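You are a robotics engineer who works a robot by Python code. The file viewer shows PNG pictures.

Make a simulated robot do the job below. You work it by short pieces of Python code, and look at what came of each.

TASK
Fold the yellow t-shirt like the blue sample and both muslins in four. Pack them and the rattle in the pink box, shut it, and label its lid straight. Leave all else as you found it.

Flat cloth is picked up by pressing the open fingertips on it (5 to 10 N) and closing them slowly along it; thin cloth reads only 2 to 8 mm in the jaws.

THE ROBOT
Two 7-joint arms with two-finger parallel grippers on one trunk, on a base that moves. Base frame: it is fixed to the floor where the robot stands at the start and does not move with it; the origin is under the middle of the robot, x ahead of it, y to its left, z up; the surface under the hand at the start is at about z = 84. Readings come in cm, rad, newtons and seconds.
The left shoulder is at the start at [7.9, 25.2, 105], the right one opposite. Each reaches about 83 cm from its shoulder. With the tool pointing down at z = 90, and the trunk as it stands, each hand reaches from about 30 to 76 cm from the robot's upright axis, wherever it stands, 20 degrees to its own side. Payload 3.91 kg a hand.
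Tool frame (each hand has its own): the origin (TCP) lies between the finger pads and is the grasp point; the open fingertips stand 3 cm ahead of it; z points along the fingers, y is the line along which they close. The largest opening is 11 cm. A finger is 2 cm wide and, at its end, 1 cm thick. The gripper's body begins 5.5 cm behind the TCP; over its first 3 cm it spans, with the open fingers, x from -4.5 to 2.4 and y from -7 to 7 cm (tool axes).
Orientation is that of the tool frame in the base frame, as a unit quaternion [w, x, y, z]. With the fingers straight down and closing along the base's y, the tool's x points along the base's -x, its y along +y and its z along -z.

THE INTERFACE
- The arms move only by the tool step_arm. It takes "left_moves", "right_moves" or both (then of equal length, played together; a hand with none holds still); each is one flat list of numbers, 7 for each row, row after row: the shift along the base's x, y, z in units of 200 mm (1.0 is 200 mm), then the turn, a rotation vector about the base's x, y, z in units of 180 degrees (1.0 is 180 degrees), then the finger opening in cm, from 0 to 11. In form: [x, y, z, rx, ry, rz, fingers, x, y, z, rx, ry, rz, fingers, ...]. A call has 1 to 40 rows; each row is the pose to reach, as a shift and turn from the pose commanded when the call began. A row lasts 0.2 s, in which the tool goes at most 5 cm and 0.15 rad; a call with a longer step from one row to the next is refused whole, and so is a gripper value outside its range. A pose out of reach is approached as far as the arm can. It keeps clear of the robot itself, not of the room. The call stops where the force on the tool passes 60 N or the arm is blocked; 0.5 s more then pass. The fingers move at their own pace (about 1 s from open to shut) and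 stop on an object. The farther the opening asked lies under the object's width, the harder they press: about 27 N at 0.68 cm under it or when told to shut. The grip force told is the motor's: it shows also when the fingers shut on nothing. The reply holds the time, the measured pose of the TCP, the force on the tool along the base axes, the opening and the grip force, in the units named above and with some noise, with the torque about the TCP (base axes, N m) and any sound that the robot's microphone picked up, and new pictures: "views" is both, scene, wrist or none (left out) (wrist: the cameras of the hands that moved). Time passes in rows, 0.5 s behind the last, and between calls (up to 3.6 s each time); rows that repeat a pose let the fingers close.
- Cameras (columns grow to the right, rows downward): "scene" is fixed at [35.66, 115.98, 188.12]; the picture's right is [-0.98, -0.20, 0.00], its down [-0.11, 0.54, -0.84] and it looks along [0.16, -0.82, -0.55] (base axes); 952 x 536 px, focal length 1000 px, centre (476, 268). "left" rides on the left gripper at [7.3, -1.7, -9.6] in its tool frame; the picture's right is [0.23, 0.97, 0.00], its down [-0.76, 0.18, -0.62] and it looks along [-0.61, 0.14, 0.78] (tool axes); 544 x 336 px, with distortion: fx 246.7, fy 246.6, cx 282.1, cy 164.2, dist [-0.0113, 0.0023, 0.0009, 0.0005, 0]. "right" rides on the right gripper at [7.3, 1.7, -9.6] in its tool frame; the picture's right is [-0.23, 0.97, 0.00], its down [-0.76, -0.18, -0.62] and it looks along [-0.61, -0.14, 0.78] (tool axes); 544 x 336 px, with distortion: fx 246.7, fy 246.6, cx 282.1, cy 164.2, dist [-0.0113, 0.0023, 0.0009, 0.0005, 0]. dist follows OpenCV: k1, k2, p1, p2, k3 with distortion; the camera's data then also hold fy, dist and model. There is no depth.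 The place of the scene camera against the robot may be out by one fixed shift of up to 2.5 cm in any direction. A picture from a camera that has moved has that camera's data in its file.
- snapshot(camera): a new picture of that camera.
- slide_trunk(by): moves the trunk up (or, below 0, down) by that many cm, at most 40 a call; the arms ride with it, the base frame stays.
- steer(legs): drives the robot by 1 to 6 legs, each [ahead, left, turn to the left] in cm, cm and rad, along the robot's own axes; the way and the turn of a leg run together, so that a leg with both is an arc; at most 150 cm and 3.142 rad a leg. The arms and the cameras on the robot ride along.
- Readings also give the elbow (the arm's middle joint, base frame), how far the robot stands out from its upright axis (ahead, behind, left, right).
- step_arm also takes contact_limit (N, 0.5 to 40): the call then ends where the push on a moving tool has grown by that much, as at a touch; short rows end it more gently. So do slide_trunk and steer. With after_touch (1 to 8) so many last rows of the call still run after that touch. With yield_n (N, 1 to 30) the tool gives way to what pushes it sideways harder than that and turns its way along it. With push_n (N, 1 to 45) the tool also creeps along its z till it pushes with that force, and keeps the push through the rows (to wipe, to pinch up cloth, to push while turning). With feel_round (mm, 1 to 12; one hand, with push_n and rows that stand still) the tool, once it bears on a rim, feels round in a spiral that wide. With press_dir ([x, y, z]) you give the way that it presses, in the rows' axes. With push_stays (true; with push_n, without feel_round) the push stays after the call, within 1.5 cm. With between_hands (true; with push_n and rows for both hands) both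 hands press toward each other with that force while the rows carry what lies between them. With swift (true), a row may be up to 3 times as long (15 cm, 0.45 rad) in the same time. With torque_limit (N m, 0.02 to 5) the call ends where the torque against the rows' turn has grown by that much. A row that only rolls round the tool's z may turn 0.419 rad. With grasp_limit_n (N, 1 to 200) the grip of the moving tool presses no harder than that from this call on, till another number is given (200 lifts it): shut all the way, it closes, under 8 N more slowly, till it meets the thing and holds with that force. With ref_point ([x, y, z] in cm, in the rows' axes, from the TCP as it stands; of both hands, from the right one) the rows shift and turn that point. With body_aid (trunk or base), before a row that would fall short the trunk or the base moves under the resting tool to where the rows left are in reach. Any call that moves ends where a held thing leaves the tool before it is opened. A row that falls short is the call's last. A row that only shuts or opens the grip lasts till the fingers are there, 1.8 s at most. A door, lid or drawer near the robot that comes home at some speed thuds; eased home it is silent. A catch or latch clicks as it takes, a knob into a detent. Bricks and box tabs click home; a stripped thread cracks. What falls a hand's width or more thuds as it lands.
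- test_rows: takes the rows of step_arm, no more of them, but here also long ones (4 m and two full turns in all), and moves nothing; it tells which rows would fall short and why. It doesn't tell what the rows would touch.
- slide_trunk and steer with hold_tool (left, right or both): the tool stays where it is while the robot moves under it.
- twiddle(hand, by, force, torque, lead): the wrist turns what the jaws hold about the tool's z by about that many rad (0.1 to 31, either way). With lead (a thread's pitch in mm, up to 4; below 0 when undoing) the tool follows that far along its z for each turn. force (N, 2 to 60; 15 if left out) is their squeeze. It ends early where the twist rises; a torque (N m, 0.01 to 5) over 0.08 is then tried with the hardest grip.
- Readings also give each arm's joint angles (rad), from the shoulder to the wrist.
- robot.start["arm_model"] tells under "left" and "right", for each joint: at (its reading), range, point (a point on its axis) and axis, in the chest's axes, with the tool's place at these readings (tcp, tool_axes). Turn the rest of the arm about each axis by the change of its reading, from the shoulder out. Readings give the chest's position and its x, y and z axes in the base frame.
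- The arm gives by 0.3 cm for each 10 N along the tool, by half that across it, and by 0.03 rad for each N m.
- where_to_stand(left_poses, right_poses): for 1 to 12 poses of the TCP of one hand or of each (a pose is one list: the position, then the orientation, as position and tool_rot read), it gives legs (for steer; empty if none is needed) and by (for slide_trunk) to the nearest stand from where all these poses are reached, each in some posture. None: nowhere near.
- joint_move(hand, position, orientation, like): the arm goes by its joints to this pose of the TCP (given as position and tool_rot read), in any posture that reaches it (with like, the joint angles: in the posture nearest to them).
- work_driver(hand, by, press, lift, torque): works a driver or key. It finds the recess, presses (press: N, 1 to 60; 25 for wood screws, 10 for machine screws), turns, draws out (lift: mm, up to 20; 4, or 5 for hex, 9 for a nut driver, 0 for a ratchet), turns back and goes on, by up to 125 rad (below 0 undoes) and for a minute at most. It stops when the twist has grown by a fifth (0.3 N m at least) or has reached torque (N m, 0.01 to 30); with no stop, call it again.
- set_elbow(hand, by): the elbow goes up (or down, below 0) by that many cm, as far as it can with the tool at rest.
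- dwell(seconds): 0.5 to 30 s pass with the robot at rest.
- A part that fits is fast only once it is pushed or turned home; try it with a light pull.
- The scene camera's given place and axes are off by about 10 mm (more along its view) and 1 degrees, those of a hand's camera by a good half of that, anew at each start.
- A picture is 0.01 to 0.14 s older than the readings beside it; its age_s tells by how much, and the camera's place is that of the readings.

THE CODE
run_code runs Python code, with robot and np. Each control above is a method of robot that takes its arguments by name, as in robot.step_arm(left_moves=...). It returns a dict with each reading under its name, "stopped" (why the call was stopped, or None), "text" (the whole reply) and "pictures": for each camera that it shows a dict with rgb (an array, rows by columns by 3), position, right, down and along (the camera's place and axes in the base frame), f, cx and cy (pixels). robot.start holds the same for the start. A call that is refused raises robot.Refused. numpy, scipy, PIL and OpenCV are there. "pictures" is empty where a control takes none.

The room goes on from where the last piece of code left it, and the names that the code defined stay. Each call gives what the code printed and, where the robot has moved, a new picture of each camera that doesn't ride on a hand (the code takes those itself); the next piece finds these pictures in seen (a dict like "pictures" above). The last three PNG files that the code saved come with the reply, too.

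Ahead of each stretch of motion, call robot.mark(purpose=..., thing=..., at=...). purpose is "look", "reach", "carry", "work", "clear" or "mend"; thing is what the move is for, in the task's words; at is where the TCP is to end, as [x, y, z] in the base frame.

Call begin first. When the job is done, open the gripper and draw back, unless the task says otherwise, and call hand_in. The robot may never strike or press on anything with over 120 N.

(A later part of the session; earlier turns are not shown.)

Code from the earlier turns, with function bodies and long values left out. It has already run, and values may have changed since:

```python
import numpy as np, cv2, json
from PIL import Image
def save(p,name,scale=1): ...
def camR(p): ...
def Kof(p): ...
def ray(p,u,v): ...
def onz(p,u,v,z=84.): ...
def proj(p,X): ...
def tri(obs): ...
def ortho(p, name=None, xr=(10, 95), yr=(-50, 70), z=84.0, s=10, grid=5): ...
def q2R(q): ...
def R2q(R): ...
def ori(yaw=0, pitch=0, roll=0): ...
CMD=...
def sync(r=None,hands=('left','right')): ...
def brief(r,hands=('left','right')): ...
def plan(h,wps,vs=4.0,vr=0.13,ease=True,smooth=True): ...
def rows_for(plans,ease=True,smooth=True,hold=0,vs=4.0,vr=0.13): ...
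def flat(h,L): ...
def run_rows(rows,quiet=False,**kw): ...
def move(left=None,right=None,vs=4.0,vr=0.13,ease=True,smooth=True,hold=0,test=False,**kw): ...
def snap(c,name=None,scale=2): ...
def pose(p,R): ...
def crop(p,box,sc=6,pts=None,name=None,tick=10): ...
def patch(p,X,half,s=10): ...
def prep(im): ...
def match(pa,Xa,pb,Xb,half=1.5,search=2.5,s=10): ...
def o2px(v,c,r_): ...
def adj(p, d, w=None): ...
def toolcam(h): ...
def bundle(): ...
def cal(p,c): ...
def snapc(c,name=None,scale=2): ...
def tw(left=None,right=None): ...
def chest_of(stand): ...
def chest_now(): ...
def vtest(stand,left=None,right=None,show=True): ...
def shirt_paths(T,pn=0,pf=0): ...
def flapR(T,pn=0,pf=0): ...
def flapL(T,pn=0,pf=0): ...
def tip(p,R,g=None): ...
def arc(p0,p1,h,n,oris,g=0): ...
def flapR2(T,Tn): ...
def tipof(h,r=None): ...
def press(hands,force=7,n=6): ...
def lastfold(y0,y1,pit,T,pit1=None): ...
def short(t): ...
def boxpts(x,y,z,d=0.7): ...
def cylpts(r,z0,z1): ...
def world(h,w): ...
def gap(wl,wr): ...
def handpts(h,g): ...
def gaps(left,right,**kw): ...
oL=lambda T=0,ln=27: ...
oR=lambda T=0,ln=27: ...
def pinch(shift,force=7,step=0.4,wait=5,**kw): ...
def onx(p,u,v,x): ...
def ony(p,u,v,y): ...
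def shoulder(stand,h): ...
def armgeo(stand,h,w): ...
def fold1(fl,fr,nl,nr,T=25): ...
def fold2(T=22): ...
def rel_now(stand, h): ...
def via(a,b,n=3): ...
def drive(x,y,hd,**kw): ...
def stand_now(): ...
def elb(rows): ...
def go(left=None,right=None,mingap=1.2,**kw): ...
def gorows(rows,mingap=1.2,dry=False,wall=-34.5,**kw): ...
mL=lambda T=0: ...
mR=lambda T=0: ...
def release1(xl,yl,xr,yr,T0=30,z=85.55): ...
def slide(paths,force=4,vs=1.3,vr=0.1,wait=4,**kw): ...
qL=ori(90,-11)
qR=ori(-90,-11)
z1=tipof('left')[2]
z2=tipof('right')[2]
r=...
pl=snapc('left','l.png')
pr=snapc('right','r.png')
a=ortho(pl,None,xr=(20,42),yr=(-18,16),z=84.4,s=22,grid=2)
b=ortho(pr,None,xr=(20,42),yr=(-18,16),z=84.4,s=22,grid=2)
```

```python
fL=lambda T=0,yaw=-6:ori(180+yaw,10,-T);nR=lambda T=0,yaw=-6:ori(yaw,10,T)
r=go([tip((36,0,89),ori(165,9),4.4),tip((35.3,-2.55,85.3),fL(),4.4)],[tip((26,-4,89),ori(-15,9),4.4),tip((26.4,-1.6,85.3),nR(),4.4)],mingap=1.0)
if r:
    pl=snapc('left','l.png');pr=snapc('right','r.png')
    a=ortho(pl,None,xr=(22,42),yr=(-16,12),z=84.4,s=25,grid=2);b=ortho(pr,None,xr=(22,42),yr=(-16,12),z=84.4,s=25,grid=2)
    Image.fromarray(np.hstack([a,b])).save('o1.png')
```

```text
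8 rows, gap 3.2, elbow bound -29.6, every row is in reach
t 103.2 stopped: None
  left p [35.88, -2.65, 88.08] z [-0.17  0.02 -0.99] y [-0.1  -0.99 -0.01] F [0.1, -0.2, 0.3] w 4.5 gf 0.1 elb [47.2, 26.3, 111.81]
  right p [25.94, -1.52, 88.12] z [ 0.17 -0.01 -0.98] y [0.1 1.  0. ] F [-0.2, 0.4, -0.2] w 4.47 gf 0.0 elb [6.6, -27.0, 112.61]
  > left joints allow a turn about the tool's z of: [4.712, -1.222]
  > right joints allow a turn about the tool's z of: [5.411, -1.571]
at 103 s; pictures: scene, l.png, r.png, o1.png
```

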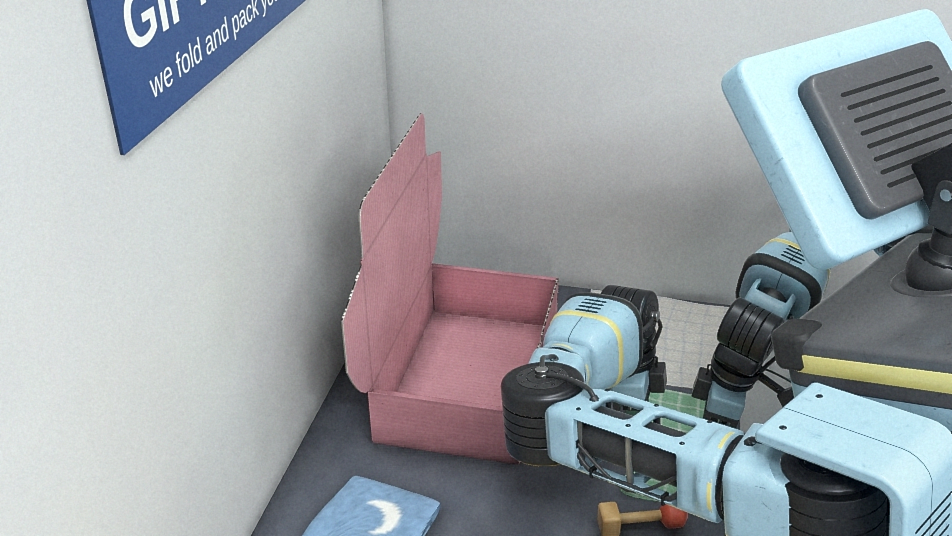

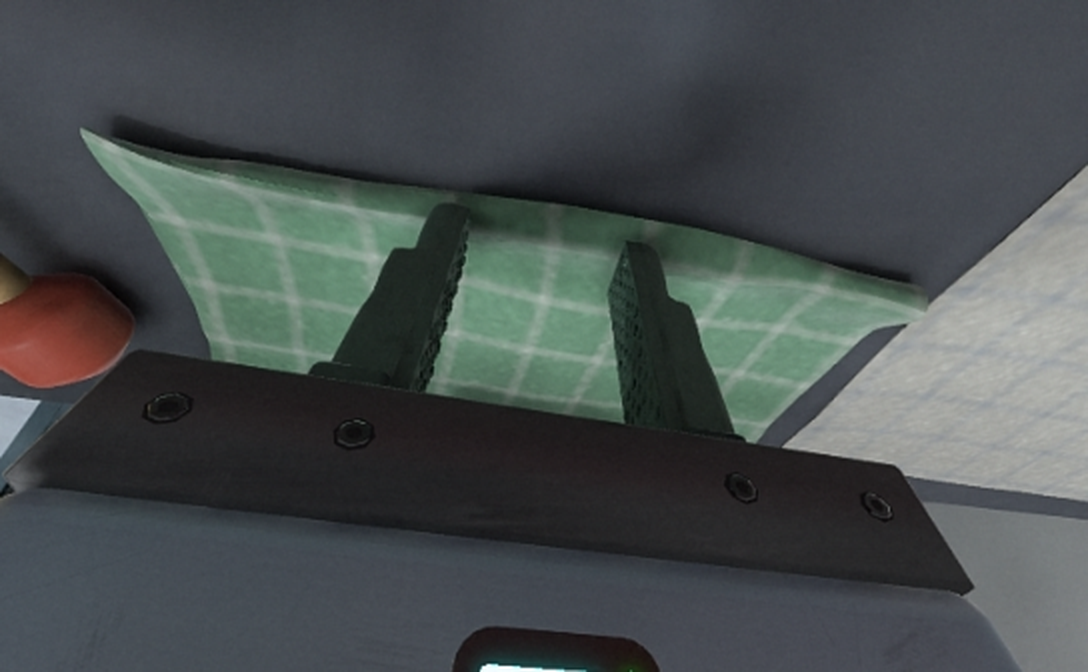

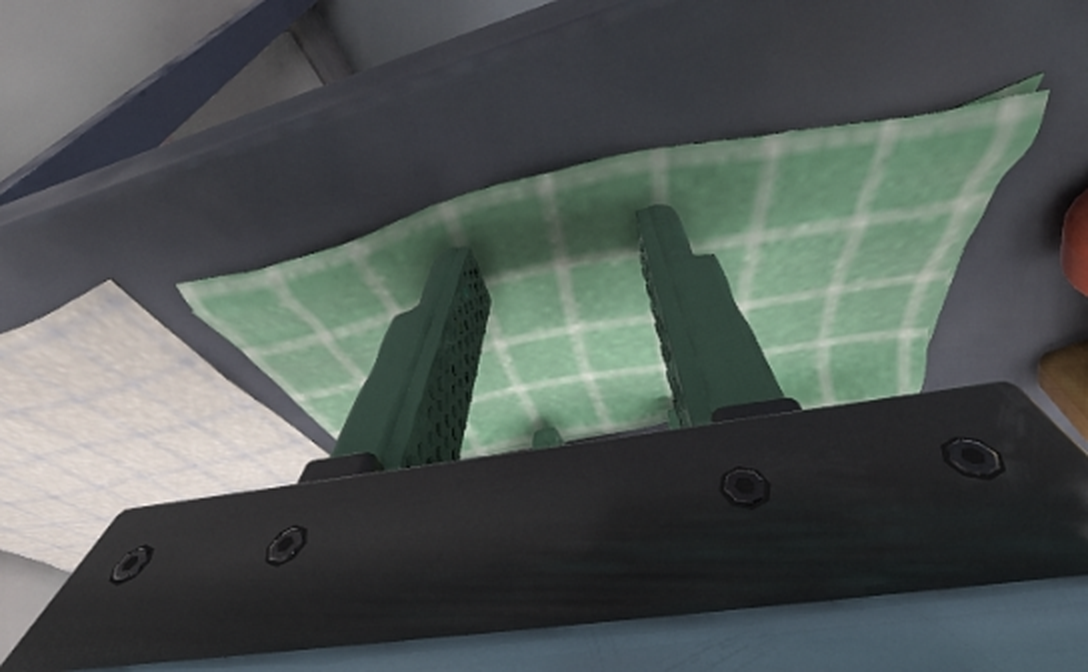

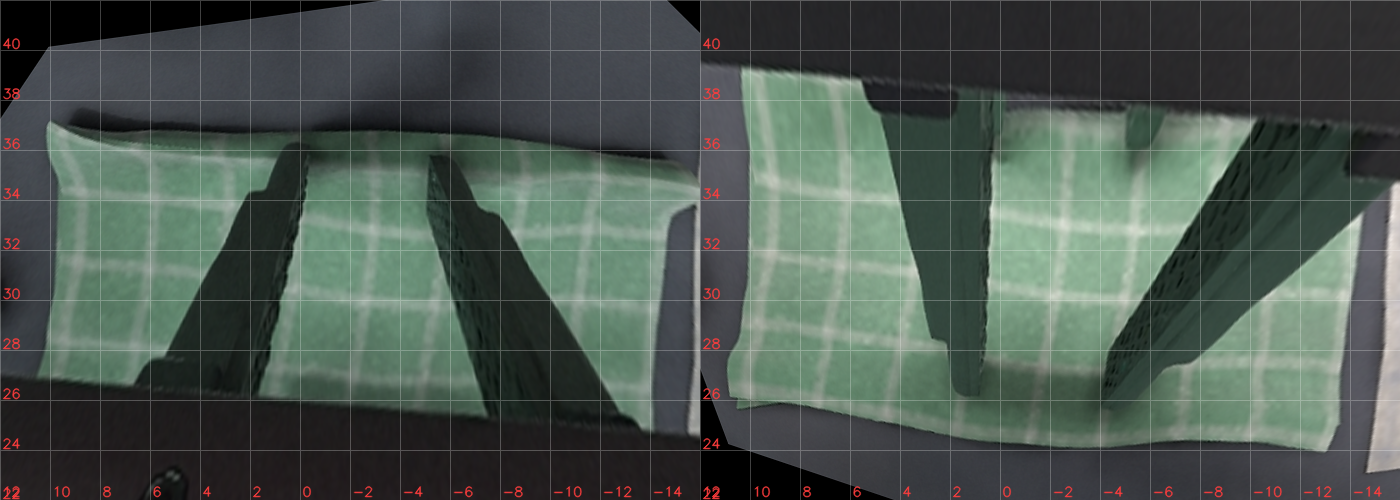

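```python
CMD['left']['g']=CMD['right']['g']=4.4
robot.mark(purpose="work",thing="green muslin",at=[36,-2,88])
r=pinch({'left':0,'right':0},wait=5,step=0.44,press_dir=[0,0,-1])
pl=snapc('left');pr=snapc('right')
Image.fromarray(np.hstack([crop(pl,(180,40,380,180),3),crop(pr,(180,40,380,180),3)])).save('c.png')
if r['left_width']>0.15 and r['right_width']>0.15:
    a0=tipof('left');b0=tipof('right')
    r=go([tip(a0+[0,0,6],fL(),0),tip(a0+[0,2,11.5],fL(0,-4),0),tip((35.2,8.6,96.3),fL(0,-1),0)],[tip(b0+[0,0,6],nR(),0),tip(b0+[0,1.8,11.5],nR(0,-4),0),tip((26.3,8.8,96.3),nR(0,-1),0)],vs=1.8)
    pl=snapc('left','l.png');pr=snapc('right','r.png')
```

```text
t 111.7 stopped: None
  left p [35.84, -2.68, 87.46] z [-0.17  0.01 -0.99] y [-0.1 -1.   0. ] F [0.0, -0.7, 7.9] w 0.35 gf 4.9 elb [47.11, 26.41, 111.4]
  right p [25.93, -1.43, 87.38] z [ 0.18 -0.02 -0.98] y [ 0.1   0.99 -0.  ] F [1.1, -0.1, 7.1] w 0.9 gf 26.9 elb [6.68, -26.91, 112.1]
  > left joints allow a turn about the tool's z of: [4.712, -1.222]
  > right joints allow a turn about the tool's z of: [5.411, -1.571]
left tip [35.33 -2.64 84.5 ]
right tip [26.47 -1.49 84.43]
13 rows, gap 3.3, elbow bound -27.6, every row is in reach
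t 114.8 stopped: None
  left p [35.68, 8.69, 98.97] z [-0.17  0.01 -0.99] y [-0.02 -1.   -0.01] F [-0.1, -0.2, 0.2] w 0.33 gf 3.6 elb [51.41, 36.71, 117.1]
  right p [25.81, 8.66, 98.99] z [ 0.17 -0.   -0.99] y [0.02 1.   0.  ] F [0.0, -0.1, -0.1] w 0.9 gf 26.7 elb [14.39, -21.11, 118.79]
  > left joints allow a turn about the tool's z of: [5.061, -0.873]
  > right joints allow a turn about the tool's z of: [4.887, -1.222]
at 115 s; pictures: scene, c.png, l.png, r.png
```

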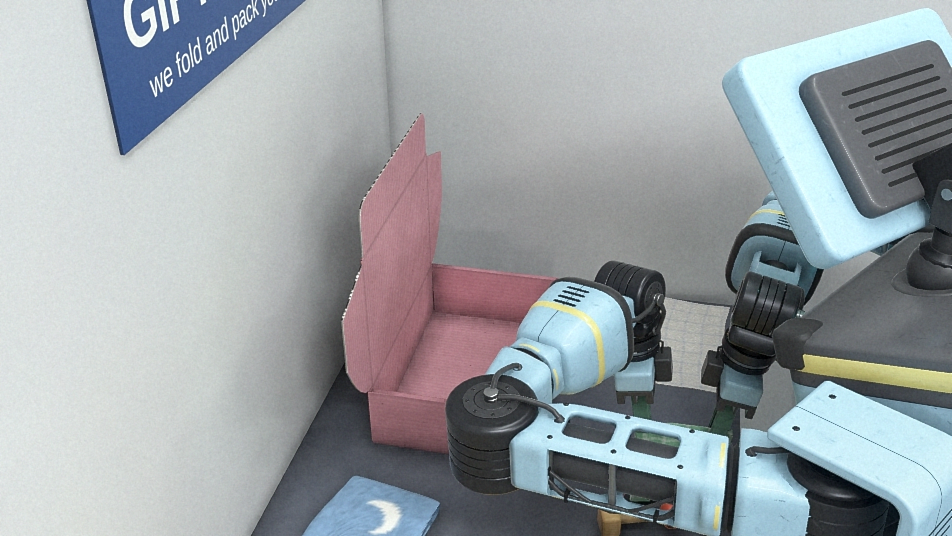

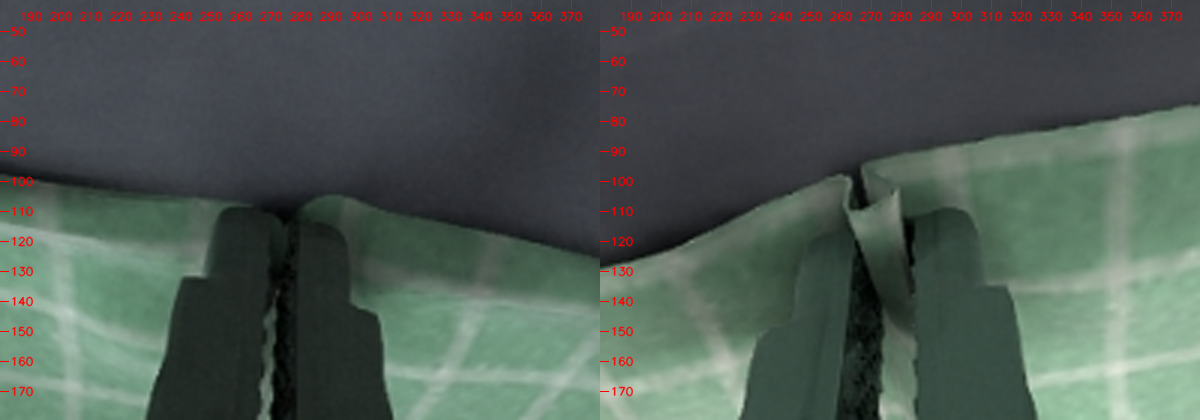

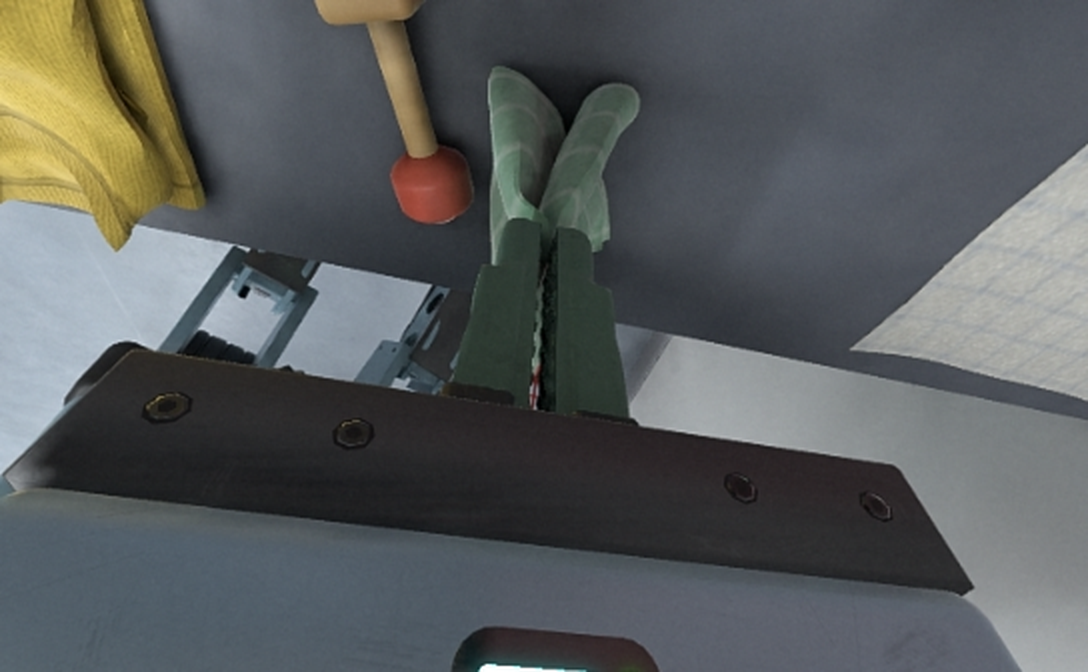

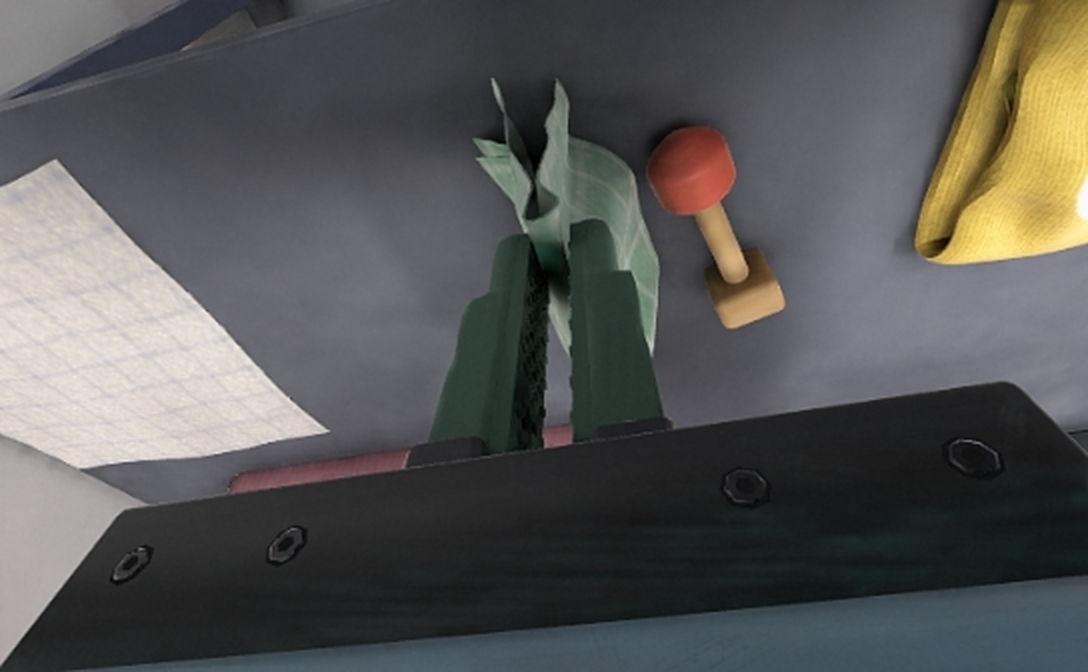

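```python
robot.mark(purpose="work",thing="green muslin",at=[35.7,-4.5,88])
prof=[(7,10.8,0),(4.5,9.6,6),(2,7.8,13),(0,5.6,20),(-1.6,3.4,28),(-2.8,1.6,35)]
L=[tip((35.2,y-.1,84.4+h),fL(T,-1),0) for y,h,T in prof];R_=[tip((26.3,y+.1,84.4+h),nR(T,-1),0) for y,h,T in prof]
print(L[-1][1].apply([0,0,1]),R_[-1][1].apply([0,0,1]))
r=go(L,R_,vs=1.4)
if r:
    pl=snapc('left','l.png');pr=snapc('right','r.png')
    a=ortho(pl,None,xr=(20,42),yr=(-12,16),z=84.7,s=25,grid=2);b=ortho(pr,None,xr=(20,42),yr=(-12,16),z=84.7,s=25,grid=2)
    Image.fromarray(np.hstack([a,b])).save('o1.png')
```

```text
[-0.16376352  0.56780707 -0.80670728] [ 0.18347994  0.56174591 -0.80670728]
14 rows, gap 3.3, elbow bound -31.3, every row is in reach
t 118.8 stopped: None
  left p [35.69, -4.53, 88.08] z [-0.16  0.57 -0.81] y [-0.02 -0.82 -0.58] F [-0.4, 0.1, 0.3] w 0.33 gf 3.7 elb [35.29, 14.29, 111.17]
  right p [25.78, -4.51, 88.11] z [ 0.18  0.56 -0.81] y [0.01 0.82 0.57] F [-0.2, 0.2, 0.2] w 0.85 gf 26.6 elb [-4.11, -30.21, 108.69]
  > left joints allow a turn about the tool's z of: [4.538, -1.396]
  > right joints allow a turn about the tool's z of: [6.283, -0.349]
at 119 s; pictures: scene, l.png, r.png, o1.png
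```

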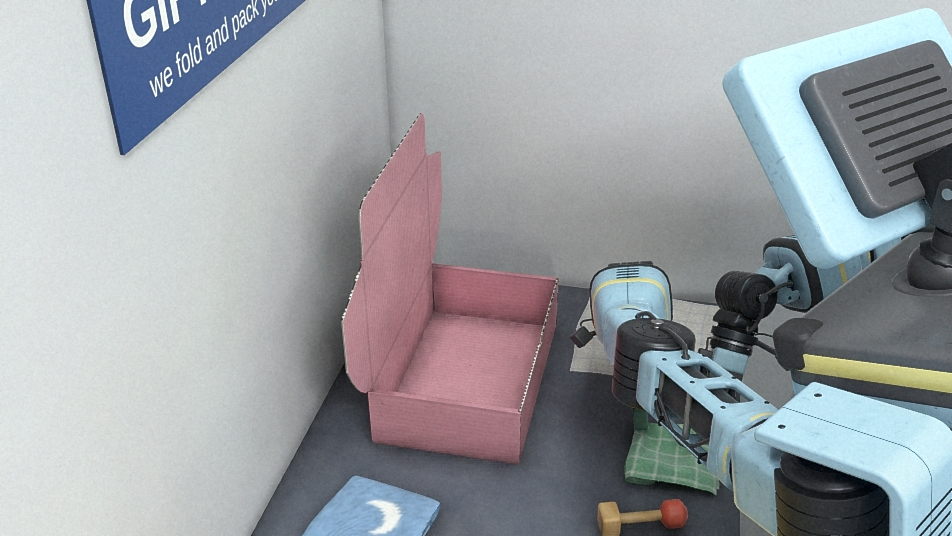

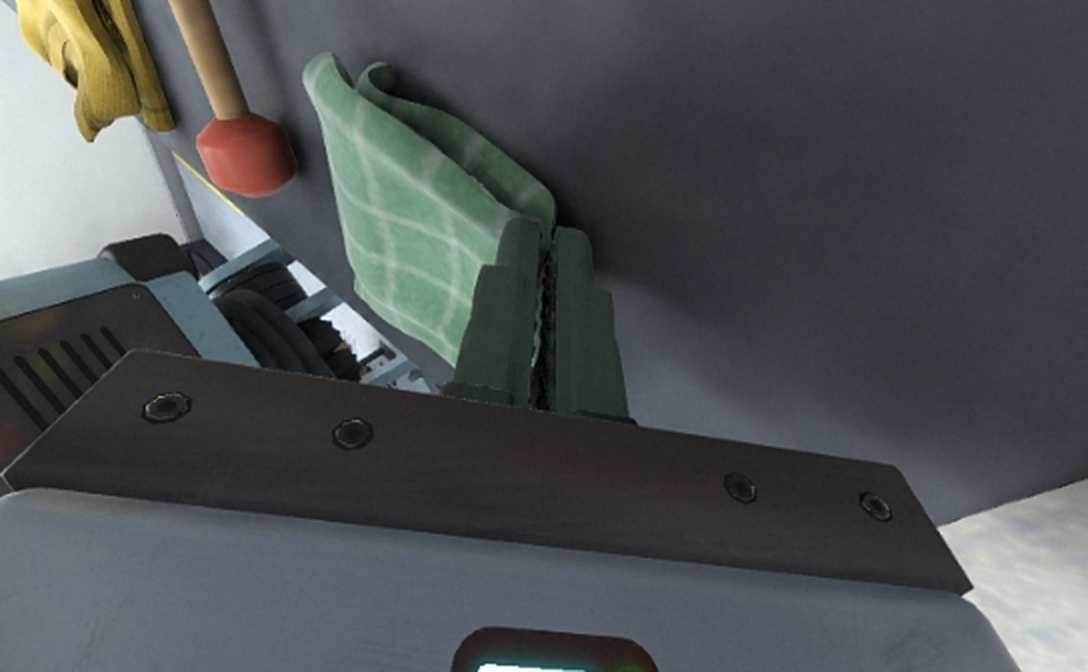

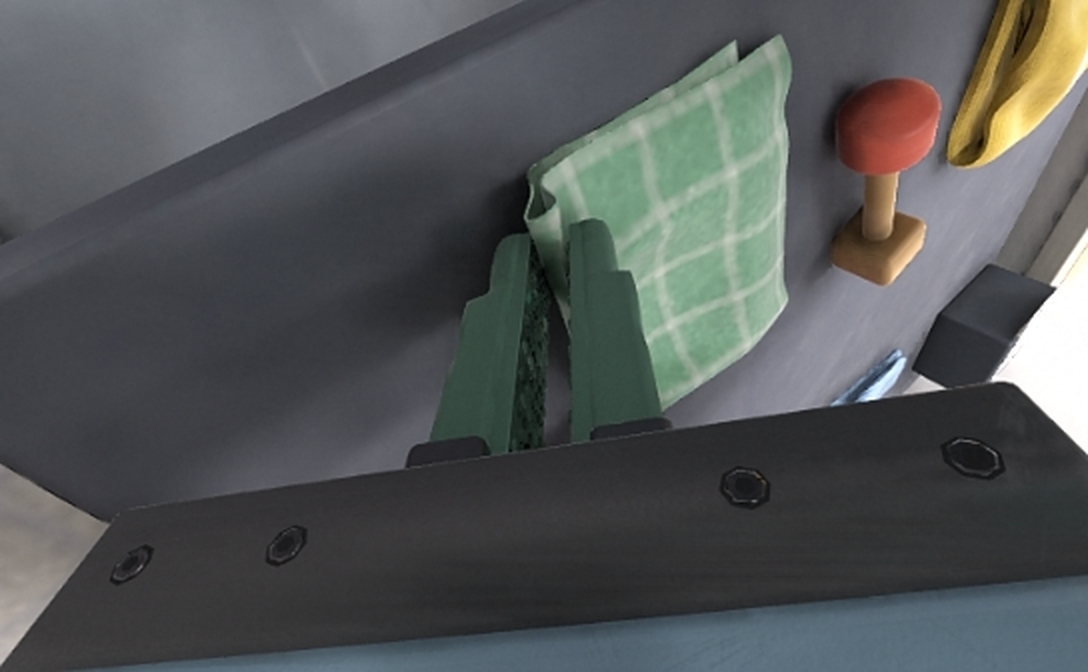

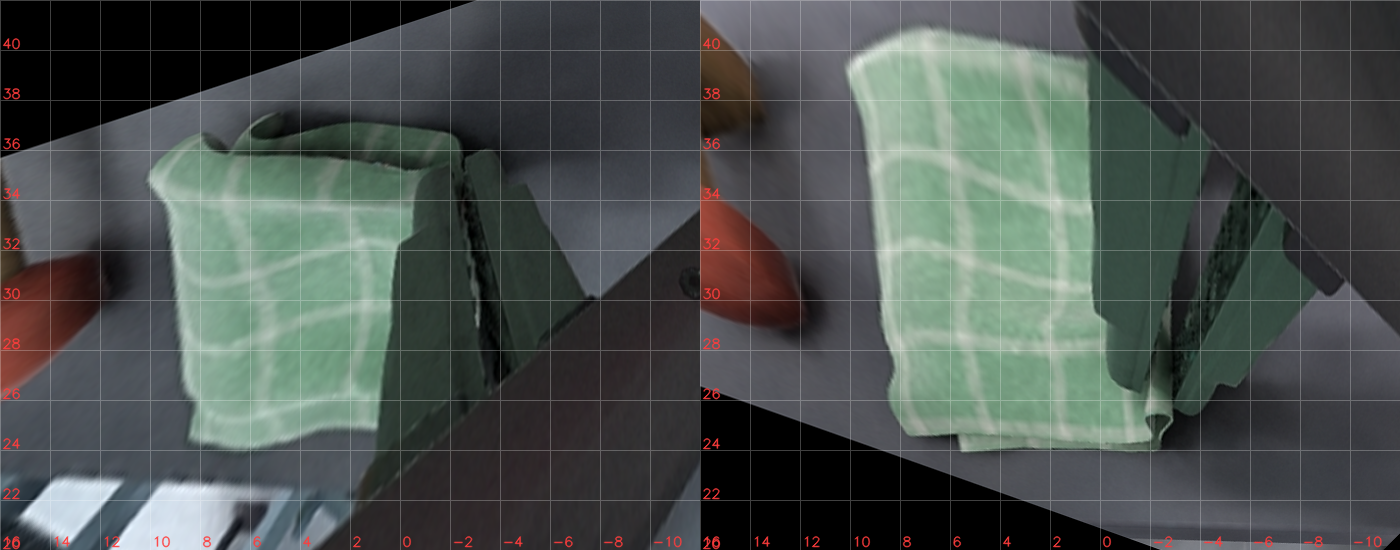

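```python
robot.mark(purpose="clear",thing="green muslin",at=[38,-4,98])
seq=[(-3.0,86.3,35,1.5),(-3.5,86.7,35,2.4),(-4.6,87.6,33,2.6),(-6,89.2,28,3)]
rows={'left':[tip((35.2,y-.1,z),fL(T,-1),g) for y,z,T,g in seq],'right':[tip((26.3,y+.1,z),nR(T,-1),g) for y,z,T,g in seq]}
r=gorows(rows)
robot.mark(purpose="reach",thing="grey muslin",at=[35.5,-19.5,87.5])
r=go([tip((38,0,95),ori(150,5),4.4),tip((37,5,96),ori(110,0),4.4)],[tip((28,-17,92),ori(-45,3),8),tip((35.6,-19.3,86.5),ori(-93),11)])
pl=snapc('left','l.png');pr=snapc('right','r.png')
a=ortho(pl,None,xr=(20,52),yr=(-20,16),z=84.7,s=20,grid=2);b=ortho(pr,None,xr=(20,52),yr=(-46,-10),z=84.25,s=20,grid=2)
Image.fromarray(np.hstack([a,b])).save('o1.png')
```

```text
4 rows, gap 3.3, elbow bound -31.8, left: row 2, 3 (row 2: the arm would meet the robot's body; short by 0.6 cm and 0.0 rad; another posture of the arm reaches the last pose; with body_aid the robot looks for a place from which the rows are in reach)
NOT MOVED
15 rows, gap 3.5, elbow bound -31.9, every row is in reach
t 122.2 stopped: None
  left p [37.06, 5.03, 98.63] z [ 0. -0. -1.] y [-0.94 -0.34 -0.  ] F [-0.1, -0.1, 0.1] w 4.42 gf 0.0 elb [50.59, 32.81, 118.49]
  right p [35.59, -19.4, 89.17] z [-0.    0.01 -1.  ] y [ 1.   -0.05 -0.  ] F [-0.4, 0.0, 0.1] w 10.8 gf 0.2 elb [6.19, -27.39, 113.41]
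  > left joints allow a turn about the tool's z of: [3.84, -2.094]
  > right joints allow a turn about the tool's z of: [4.189, -1.745]
at 122 s; pictures: scene, l.png, r.png, o1.png
```

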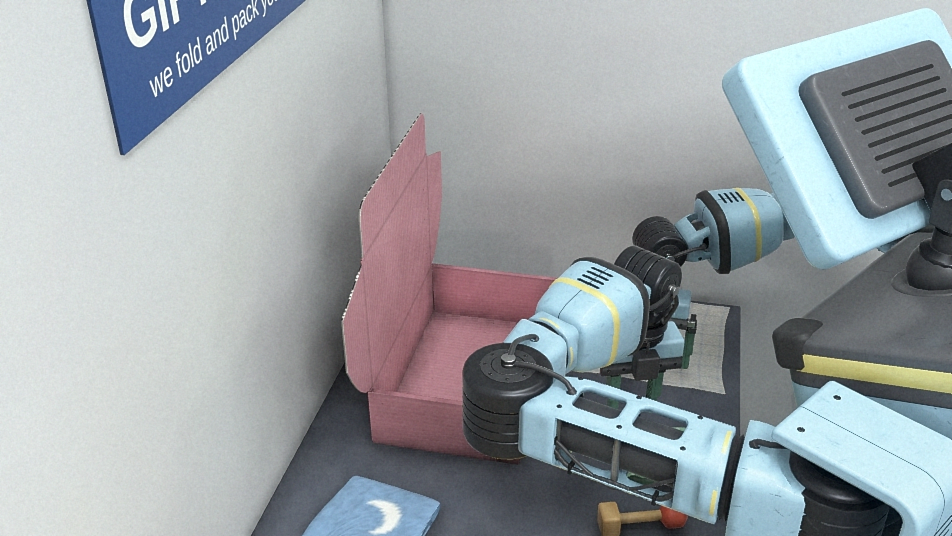

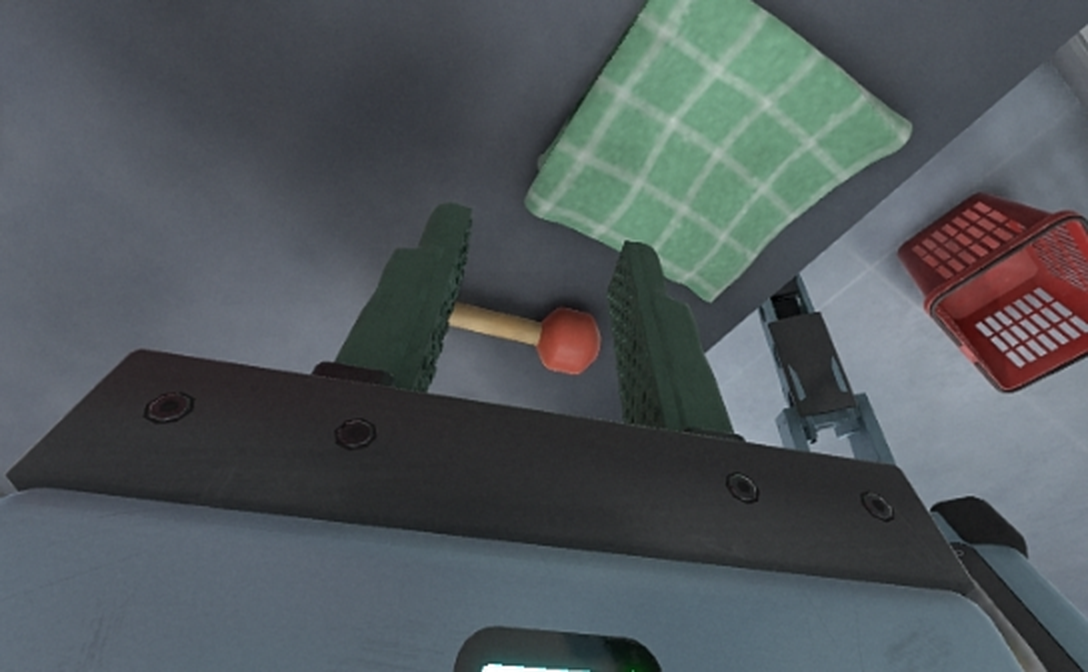

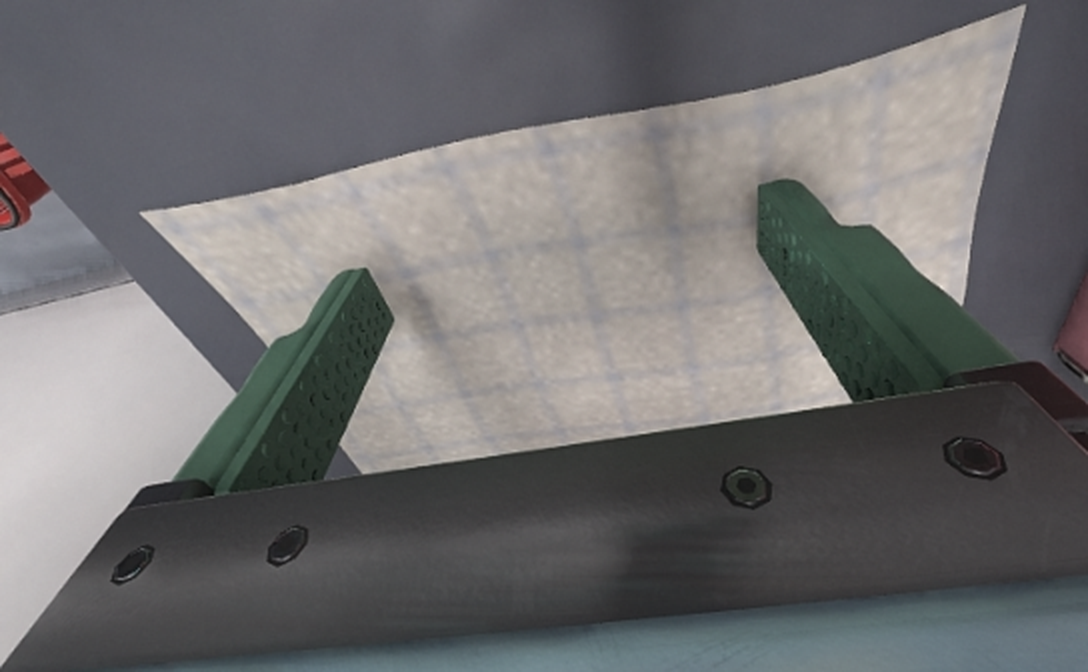

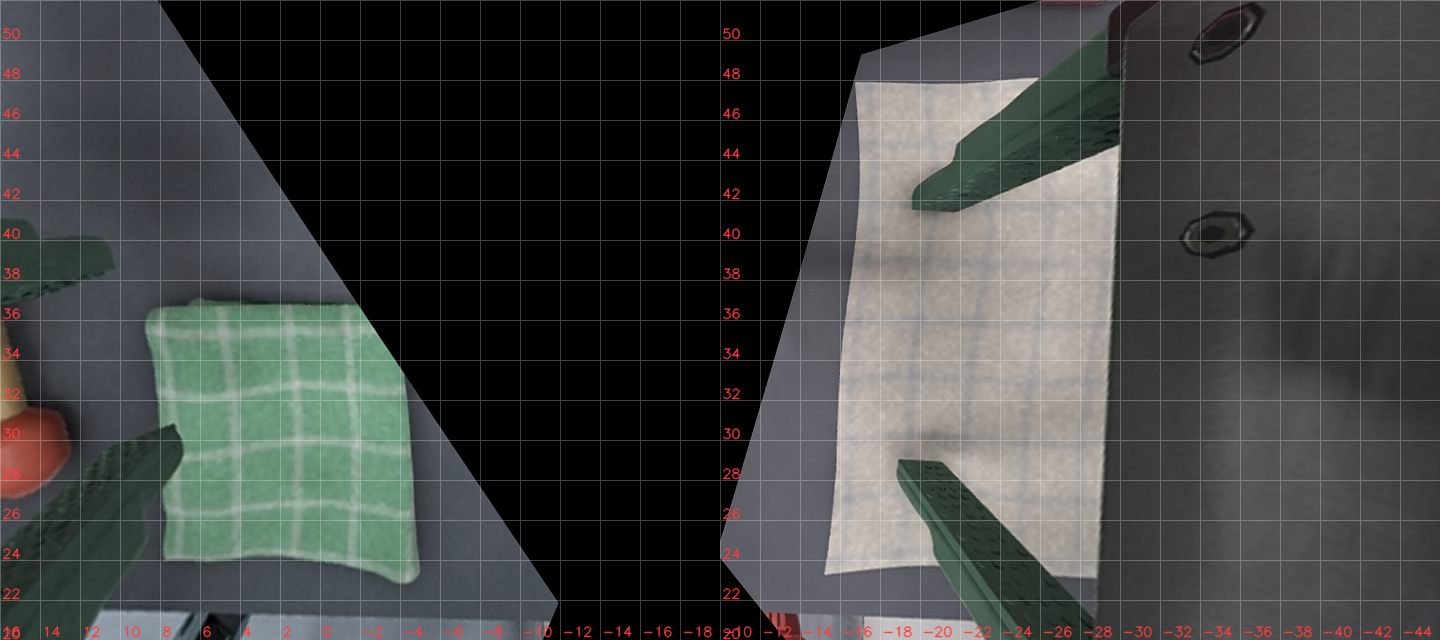

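```python
_gorows=gorows
def gorows(rows,*a,**kw):
    r=_gorows(rows,*a,**kw)
    if r is None and not kw.get('dry'): raise RuntimeError('not moved')
    return r
robot.mark(purpose="work",thing="grey muslin",at=[35.6,-10.4,87.3])
r=go(right=[tip((35.6,-19.3,85.0),ori(-93),11)])
r=slide({'right':[tip((35.8,-10.3,85.0),ori(-90.5),11)]},force=5)
CMD['right']['g']=11
robot.mark(purpose="reach",thing="grey muslin",at=[35.5,-30.7,87.4])
r=go([tip((37,2,94),ori(100),4.4),tip((35.8,-8,90),ori(90),4.4)],[tip((35.8,-12,88.5),ori(-90),10),tip((35.4,-30.3,90),ori(-90),4.4)])
pl=snapc('left','l.png');pr=snapc('right','r.png')
a=ortho(pl,None,xr=(20,52),yr=(-26,2),z=84.25,s=24,grid=2);b=ortho(pr,None,xr=(20,52),yr=(-42,-14),z=84.25,s=24,grid=2)
Image.fromarray(np.hstack([a,b])).save('o1.png')
```

```text
1 rows, gap 9.1, elbow bound -27.6, every row is in reach
t 123.3 stopped: None
  right p [35.54, -19.28, 87.69] z [ 0.    0.01 -1.  ] y [ 1.   -0.05  0.  ] F [-0.1, 0.0, -0.1] w 10.8 gf 0.0 elb [6.3, -27.19, 112.7]
  > right joints allow a turn about the tool's z of: [4.189, -1.745]
12 rows, gap 2.7, elbow bound -27.6, every row is in reach
t 126.2 stopped: None
  right p [35.89, -10.33, 87.3] z [ 0.01  0.   -1.  ] y [ 1.   -0.01  0.01] F [-0.6, -1.4, 6.1] w 10.8 gf 0.0 elb [9.2, -25.01, 111.81]
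  > right joints allow a turn about the tool's z of: [4.014, -1.92]
right tip [ 35.91 -10.32  84.3 ]
8 rows, gap 0.1, elbow bound -28.9, every row is in reach
NOT MOVED
Traceback (most recent call last):
  File "code56", line 12, in <module>
    r=go([tip((37,2,94),ori(100),4.4),tip((35.8,-8,90),ori(90),4.4)],[tip((35.8,-12,88.5),ori(-90),10),tip((35.4,-30.3,90),ori(-90),4.4)])
  File "code43", line 9, in go
    return gorows(rows_for(plans,hold=kw.pop('hold',0)),mingap,**{k:v for k,v in kw.items() if k not in('vs','vr')})
  File "code56", line 5, in gorows
    if r is None and not kw.get('dry'): raise RuntimeError('not moved')
                                        ^^^^^^^^^^^^^^^^^^^^^^^^^^^^^^^
RuntimeError: not moved
at 126 s; pictures: scene
```

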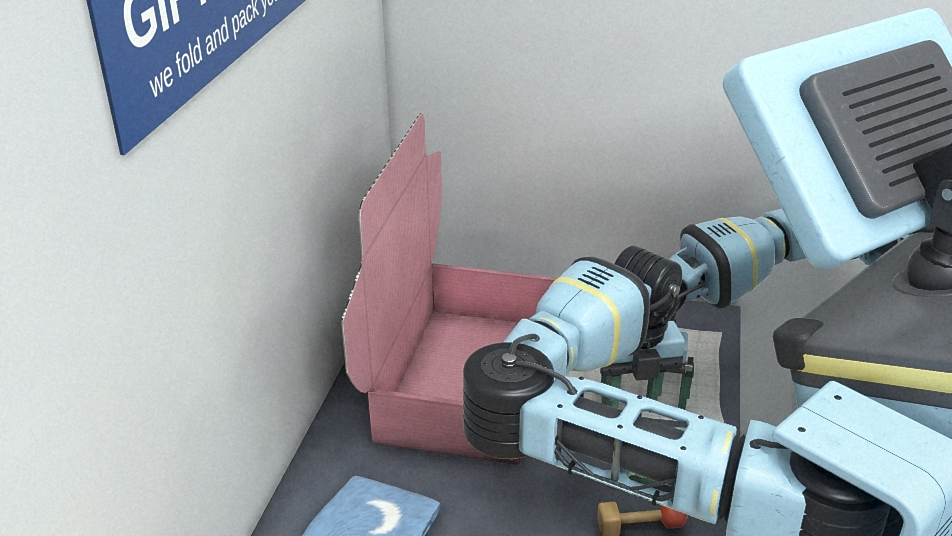

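```python
r=go([tip((37,5.5,95.6),ori(108),4.4),tip((36.5,1,93.5),ori(100),4.4),tip((35.8,-7.7,90),ori(90),4.4)],[tip((35.9,-10.8,87),ori(-90),11),tip((35.6,-22,90),ori(-90),7),tip((35.4,-30.3,90),ori(-90),4.4)])
pl=snapc('left','l.png');pr=snapc('right','r.png')
a=ortho(pl,None,xr=(20,52),yr=(-26,2),z=84.25,s=24,grid=2);b=ortho(pr,None,xr=(20,52),yr=(-42,-14),z=84.25,s=24,grid=2)
Image.fromarray(np.hstack([a,b])).save('o1.png')
```

```text
7 rows, gap 1.5, elbow bound -28.9, every row is in reach
t 128.1 stopped: None
  left p [35.8, -7.6, 92.62] z [ 0.  0. -1.] y [-1. -0.  0.] F [-0.2, 0.1, 0.2] w 4.42 gf 0.1 elb [44.7, 21.81, 114.89]
  right p [35.34, -30.27, 92.81] z [-0.01  0.01 -1.  ] y [ 1.    0.   -0.01] F [-0.3, 0.3, 0.2] w 4.42 gf 0.0 elb [4.91, -28.3, 115.0]
  > left joints allow a turn about the tool's z of: [3.316, -2.618]
  > right joints allow a turn about the tool's z of: [4.538, -1.396]
at 128 s; pictures: scene, l.png, r.png, o1.png
```

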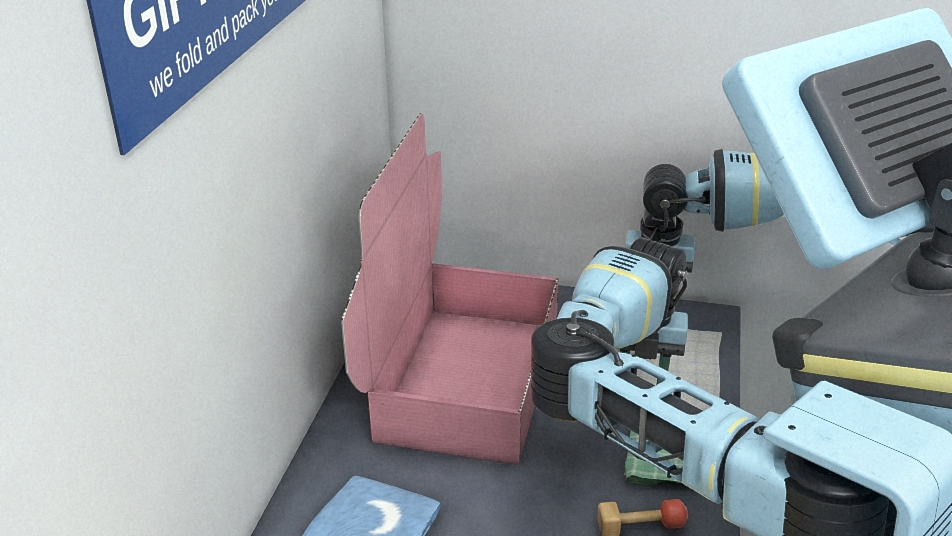

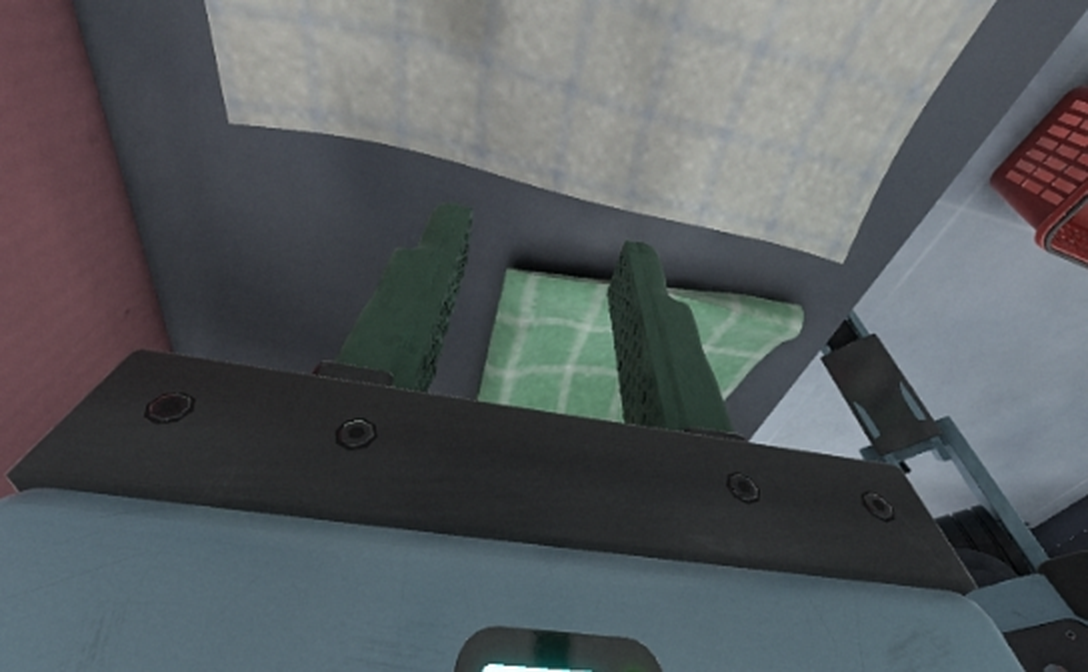

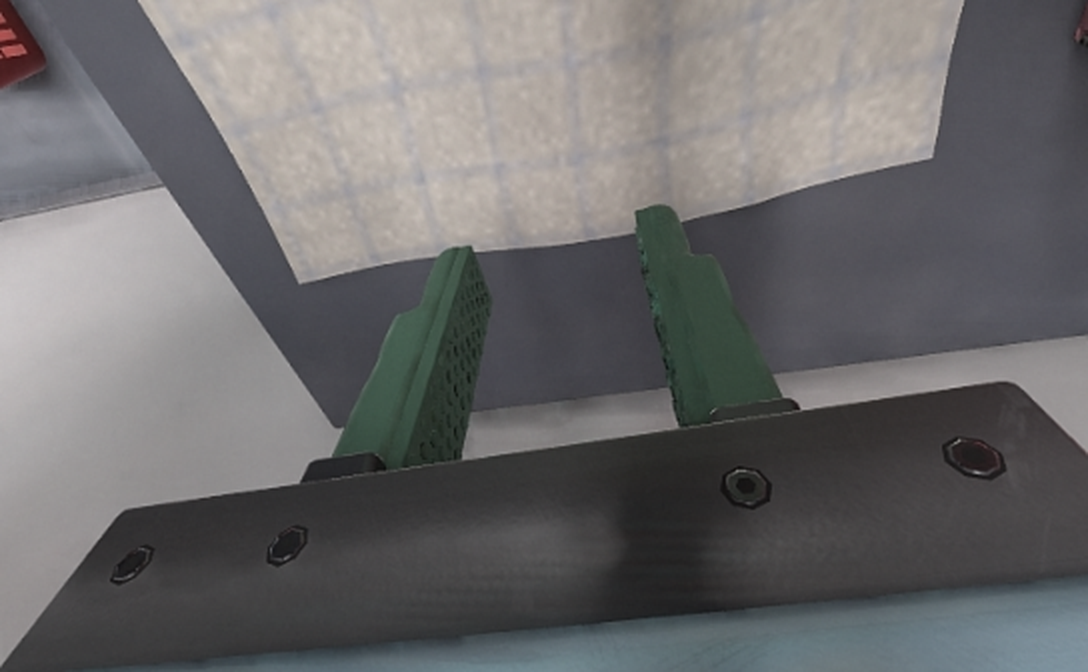

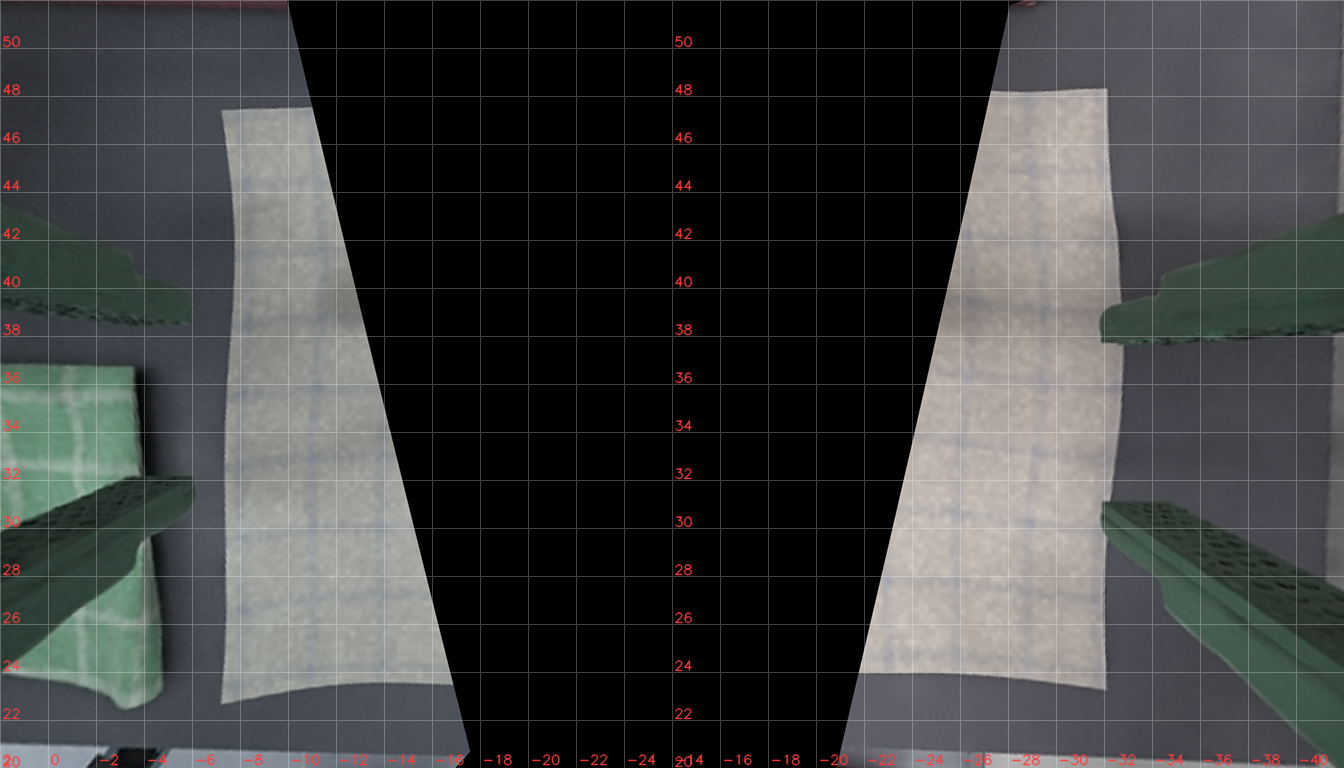

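```python
r=go([tip((35.15,-8.5,85.0),mL(),4.4)],[tip((35.8,-31.7,85.0),mR(),4.4)],vs=2)
robot.mark(purpose="work",thing="grey muslin",at=[32.5,-8.5,88])
r=pinch({'left':0,'right':0},wait=4,step=0.44)
if r['left_width']>0.12 and r['right_width']>0.12:
    a0=tipof('left');b0=tipof('right')
    r=go([tip(a0+[0,0,6],mL(),0),tip(a0+[2,0.2,11.6],mL(),0),tip((44.5,-8,96.4),mL(),0)],[tip(b0+[0,0,6],mR(),0),tip(b0+[2,0.2,11.6],mR(),0),tip((45,-31.2,96.4),mR(),0)],vs=1.8)
pl=snapc('left','l.png');pr=snapc('right','r.png')
```

```text
4 rows, gap 2.7, elbow bound -28.8, every row is in reach
t 129.3 stopped: None
  left p [35.18, -8.52, 87.7] z [-0. -0. -1.] y [-1.  0. -0.] F [0.0, 0.0, 0.2] w 4.42 gf 0.0 elb [43.42, 20.78, 112.21]
  right p [35.68, -31.72, 87.74] z [-0.01  0.   -1.  ] y [ 1.    0.   -0.01] F [-0.4, 0.0, 0.1] w 4.42 gf 0.2 elb [5.9, -27.4, 112.61]
  > left joints allow a turn about the tool's z of: [3.316, -2.618]
  > right joints allow a turn about the tool's z of: [4.538, -1.396]
t 137.6 stopped: None
  left p [35.17, -8.43, 87.35] z [ 0. -0. -1.] y [-1.    0.01 -0.  ] F [0.5, -0.4, 5.9] w 0.38 gf 3.3 elb [43.29, 20.82, 112.0]
  right p [35.73, -31.64, 87.37] z [-0.  0. -1.] y [ 1.  0. -0.] F [0.2, 0.1, 7.5] w 0.25 gf 3.6 elb [5.88, -27.3, 112.3]
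  > left joints allow a turn about the tool's z of: [3.316, -2.618]
  > right joints allow a turn about the tool's z of: [4.538, -1.396]
left tip [35.18 -8.44 84.35]
right tip [ 35.72 -31.64  84.37]
12 rows, gap 3.2, elbow bound -28.7, every row is in reach
t 140.9 stopped: None
  left p [44.51, -8.0, 99.1] z [ 0.  0. -1.] y [-1. -0. -0.] F [-0.1, -0.5, 0.1] w 0.2 gf 26.9 elb [45.69, 22.8, 118.21]
  right p [44.9, -31.21, 98.97] z [ 0. -0. -1.] y [ 1. -0.  0.] F [-0.2, -0.2, -0.2] w 0.25 gf 3.7 elb [17.51, -17.0, 118.2]
  > left joints allow a turn about the tool's z of: [3.142, -2.793]
  > right joints allow a turn about the tool's z of: [5.061, -1.047]
at 141 s; pictures: scene, l.png, r.png
```

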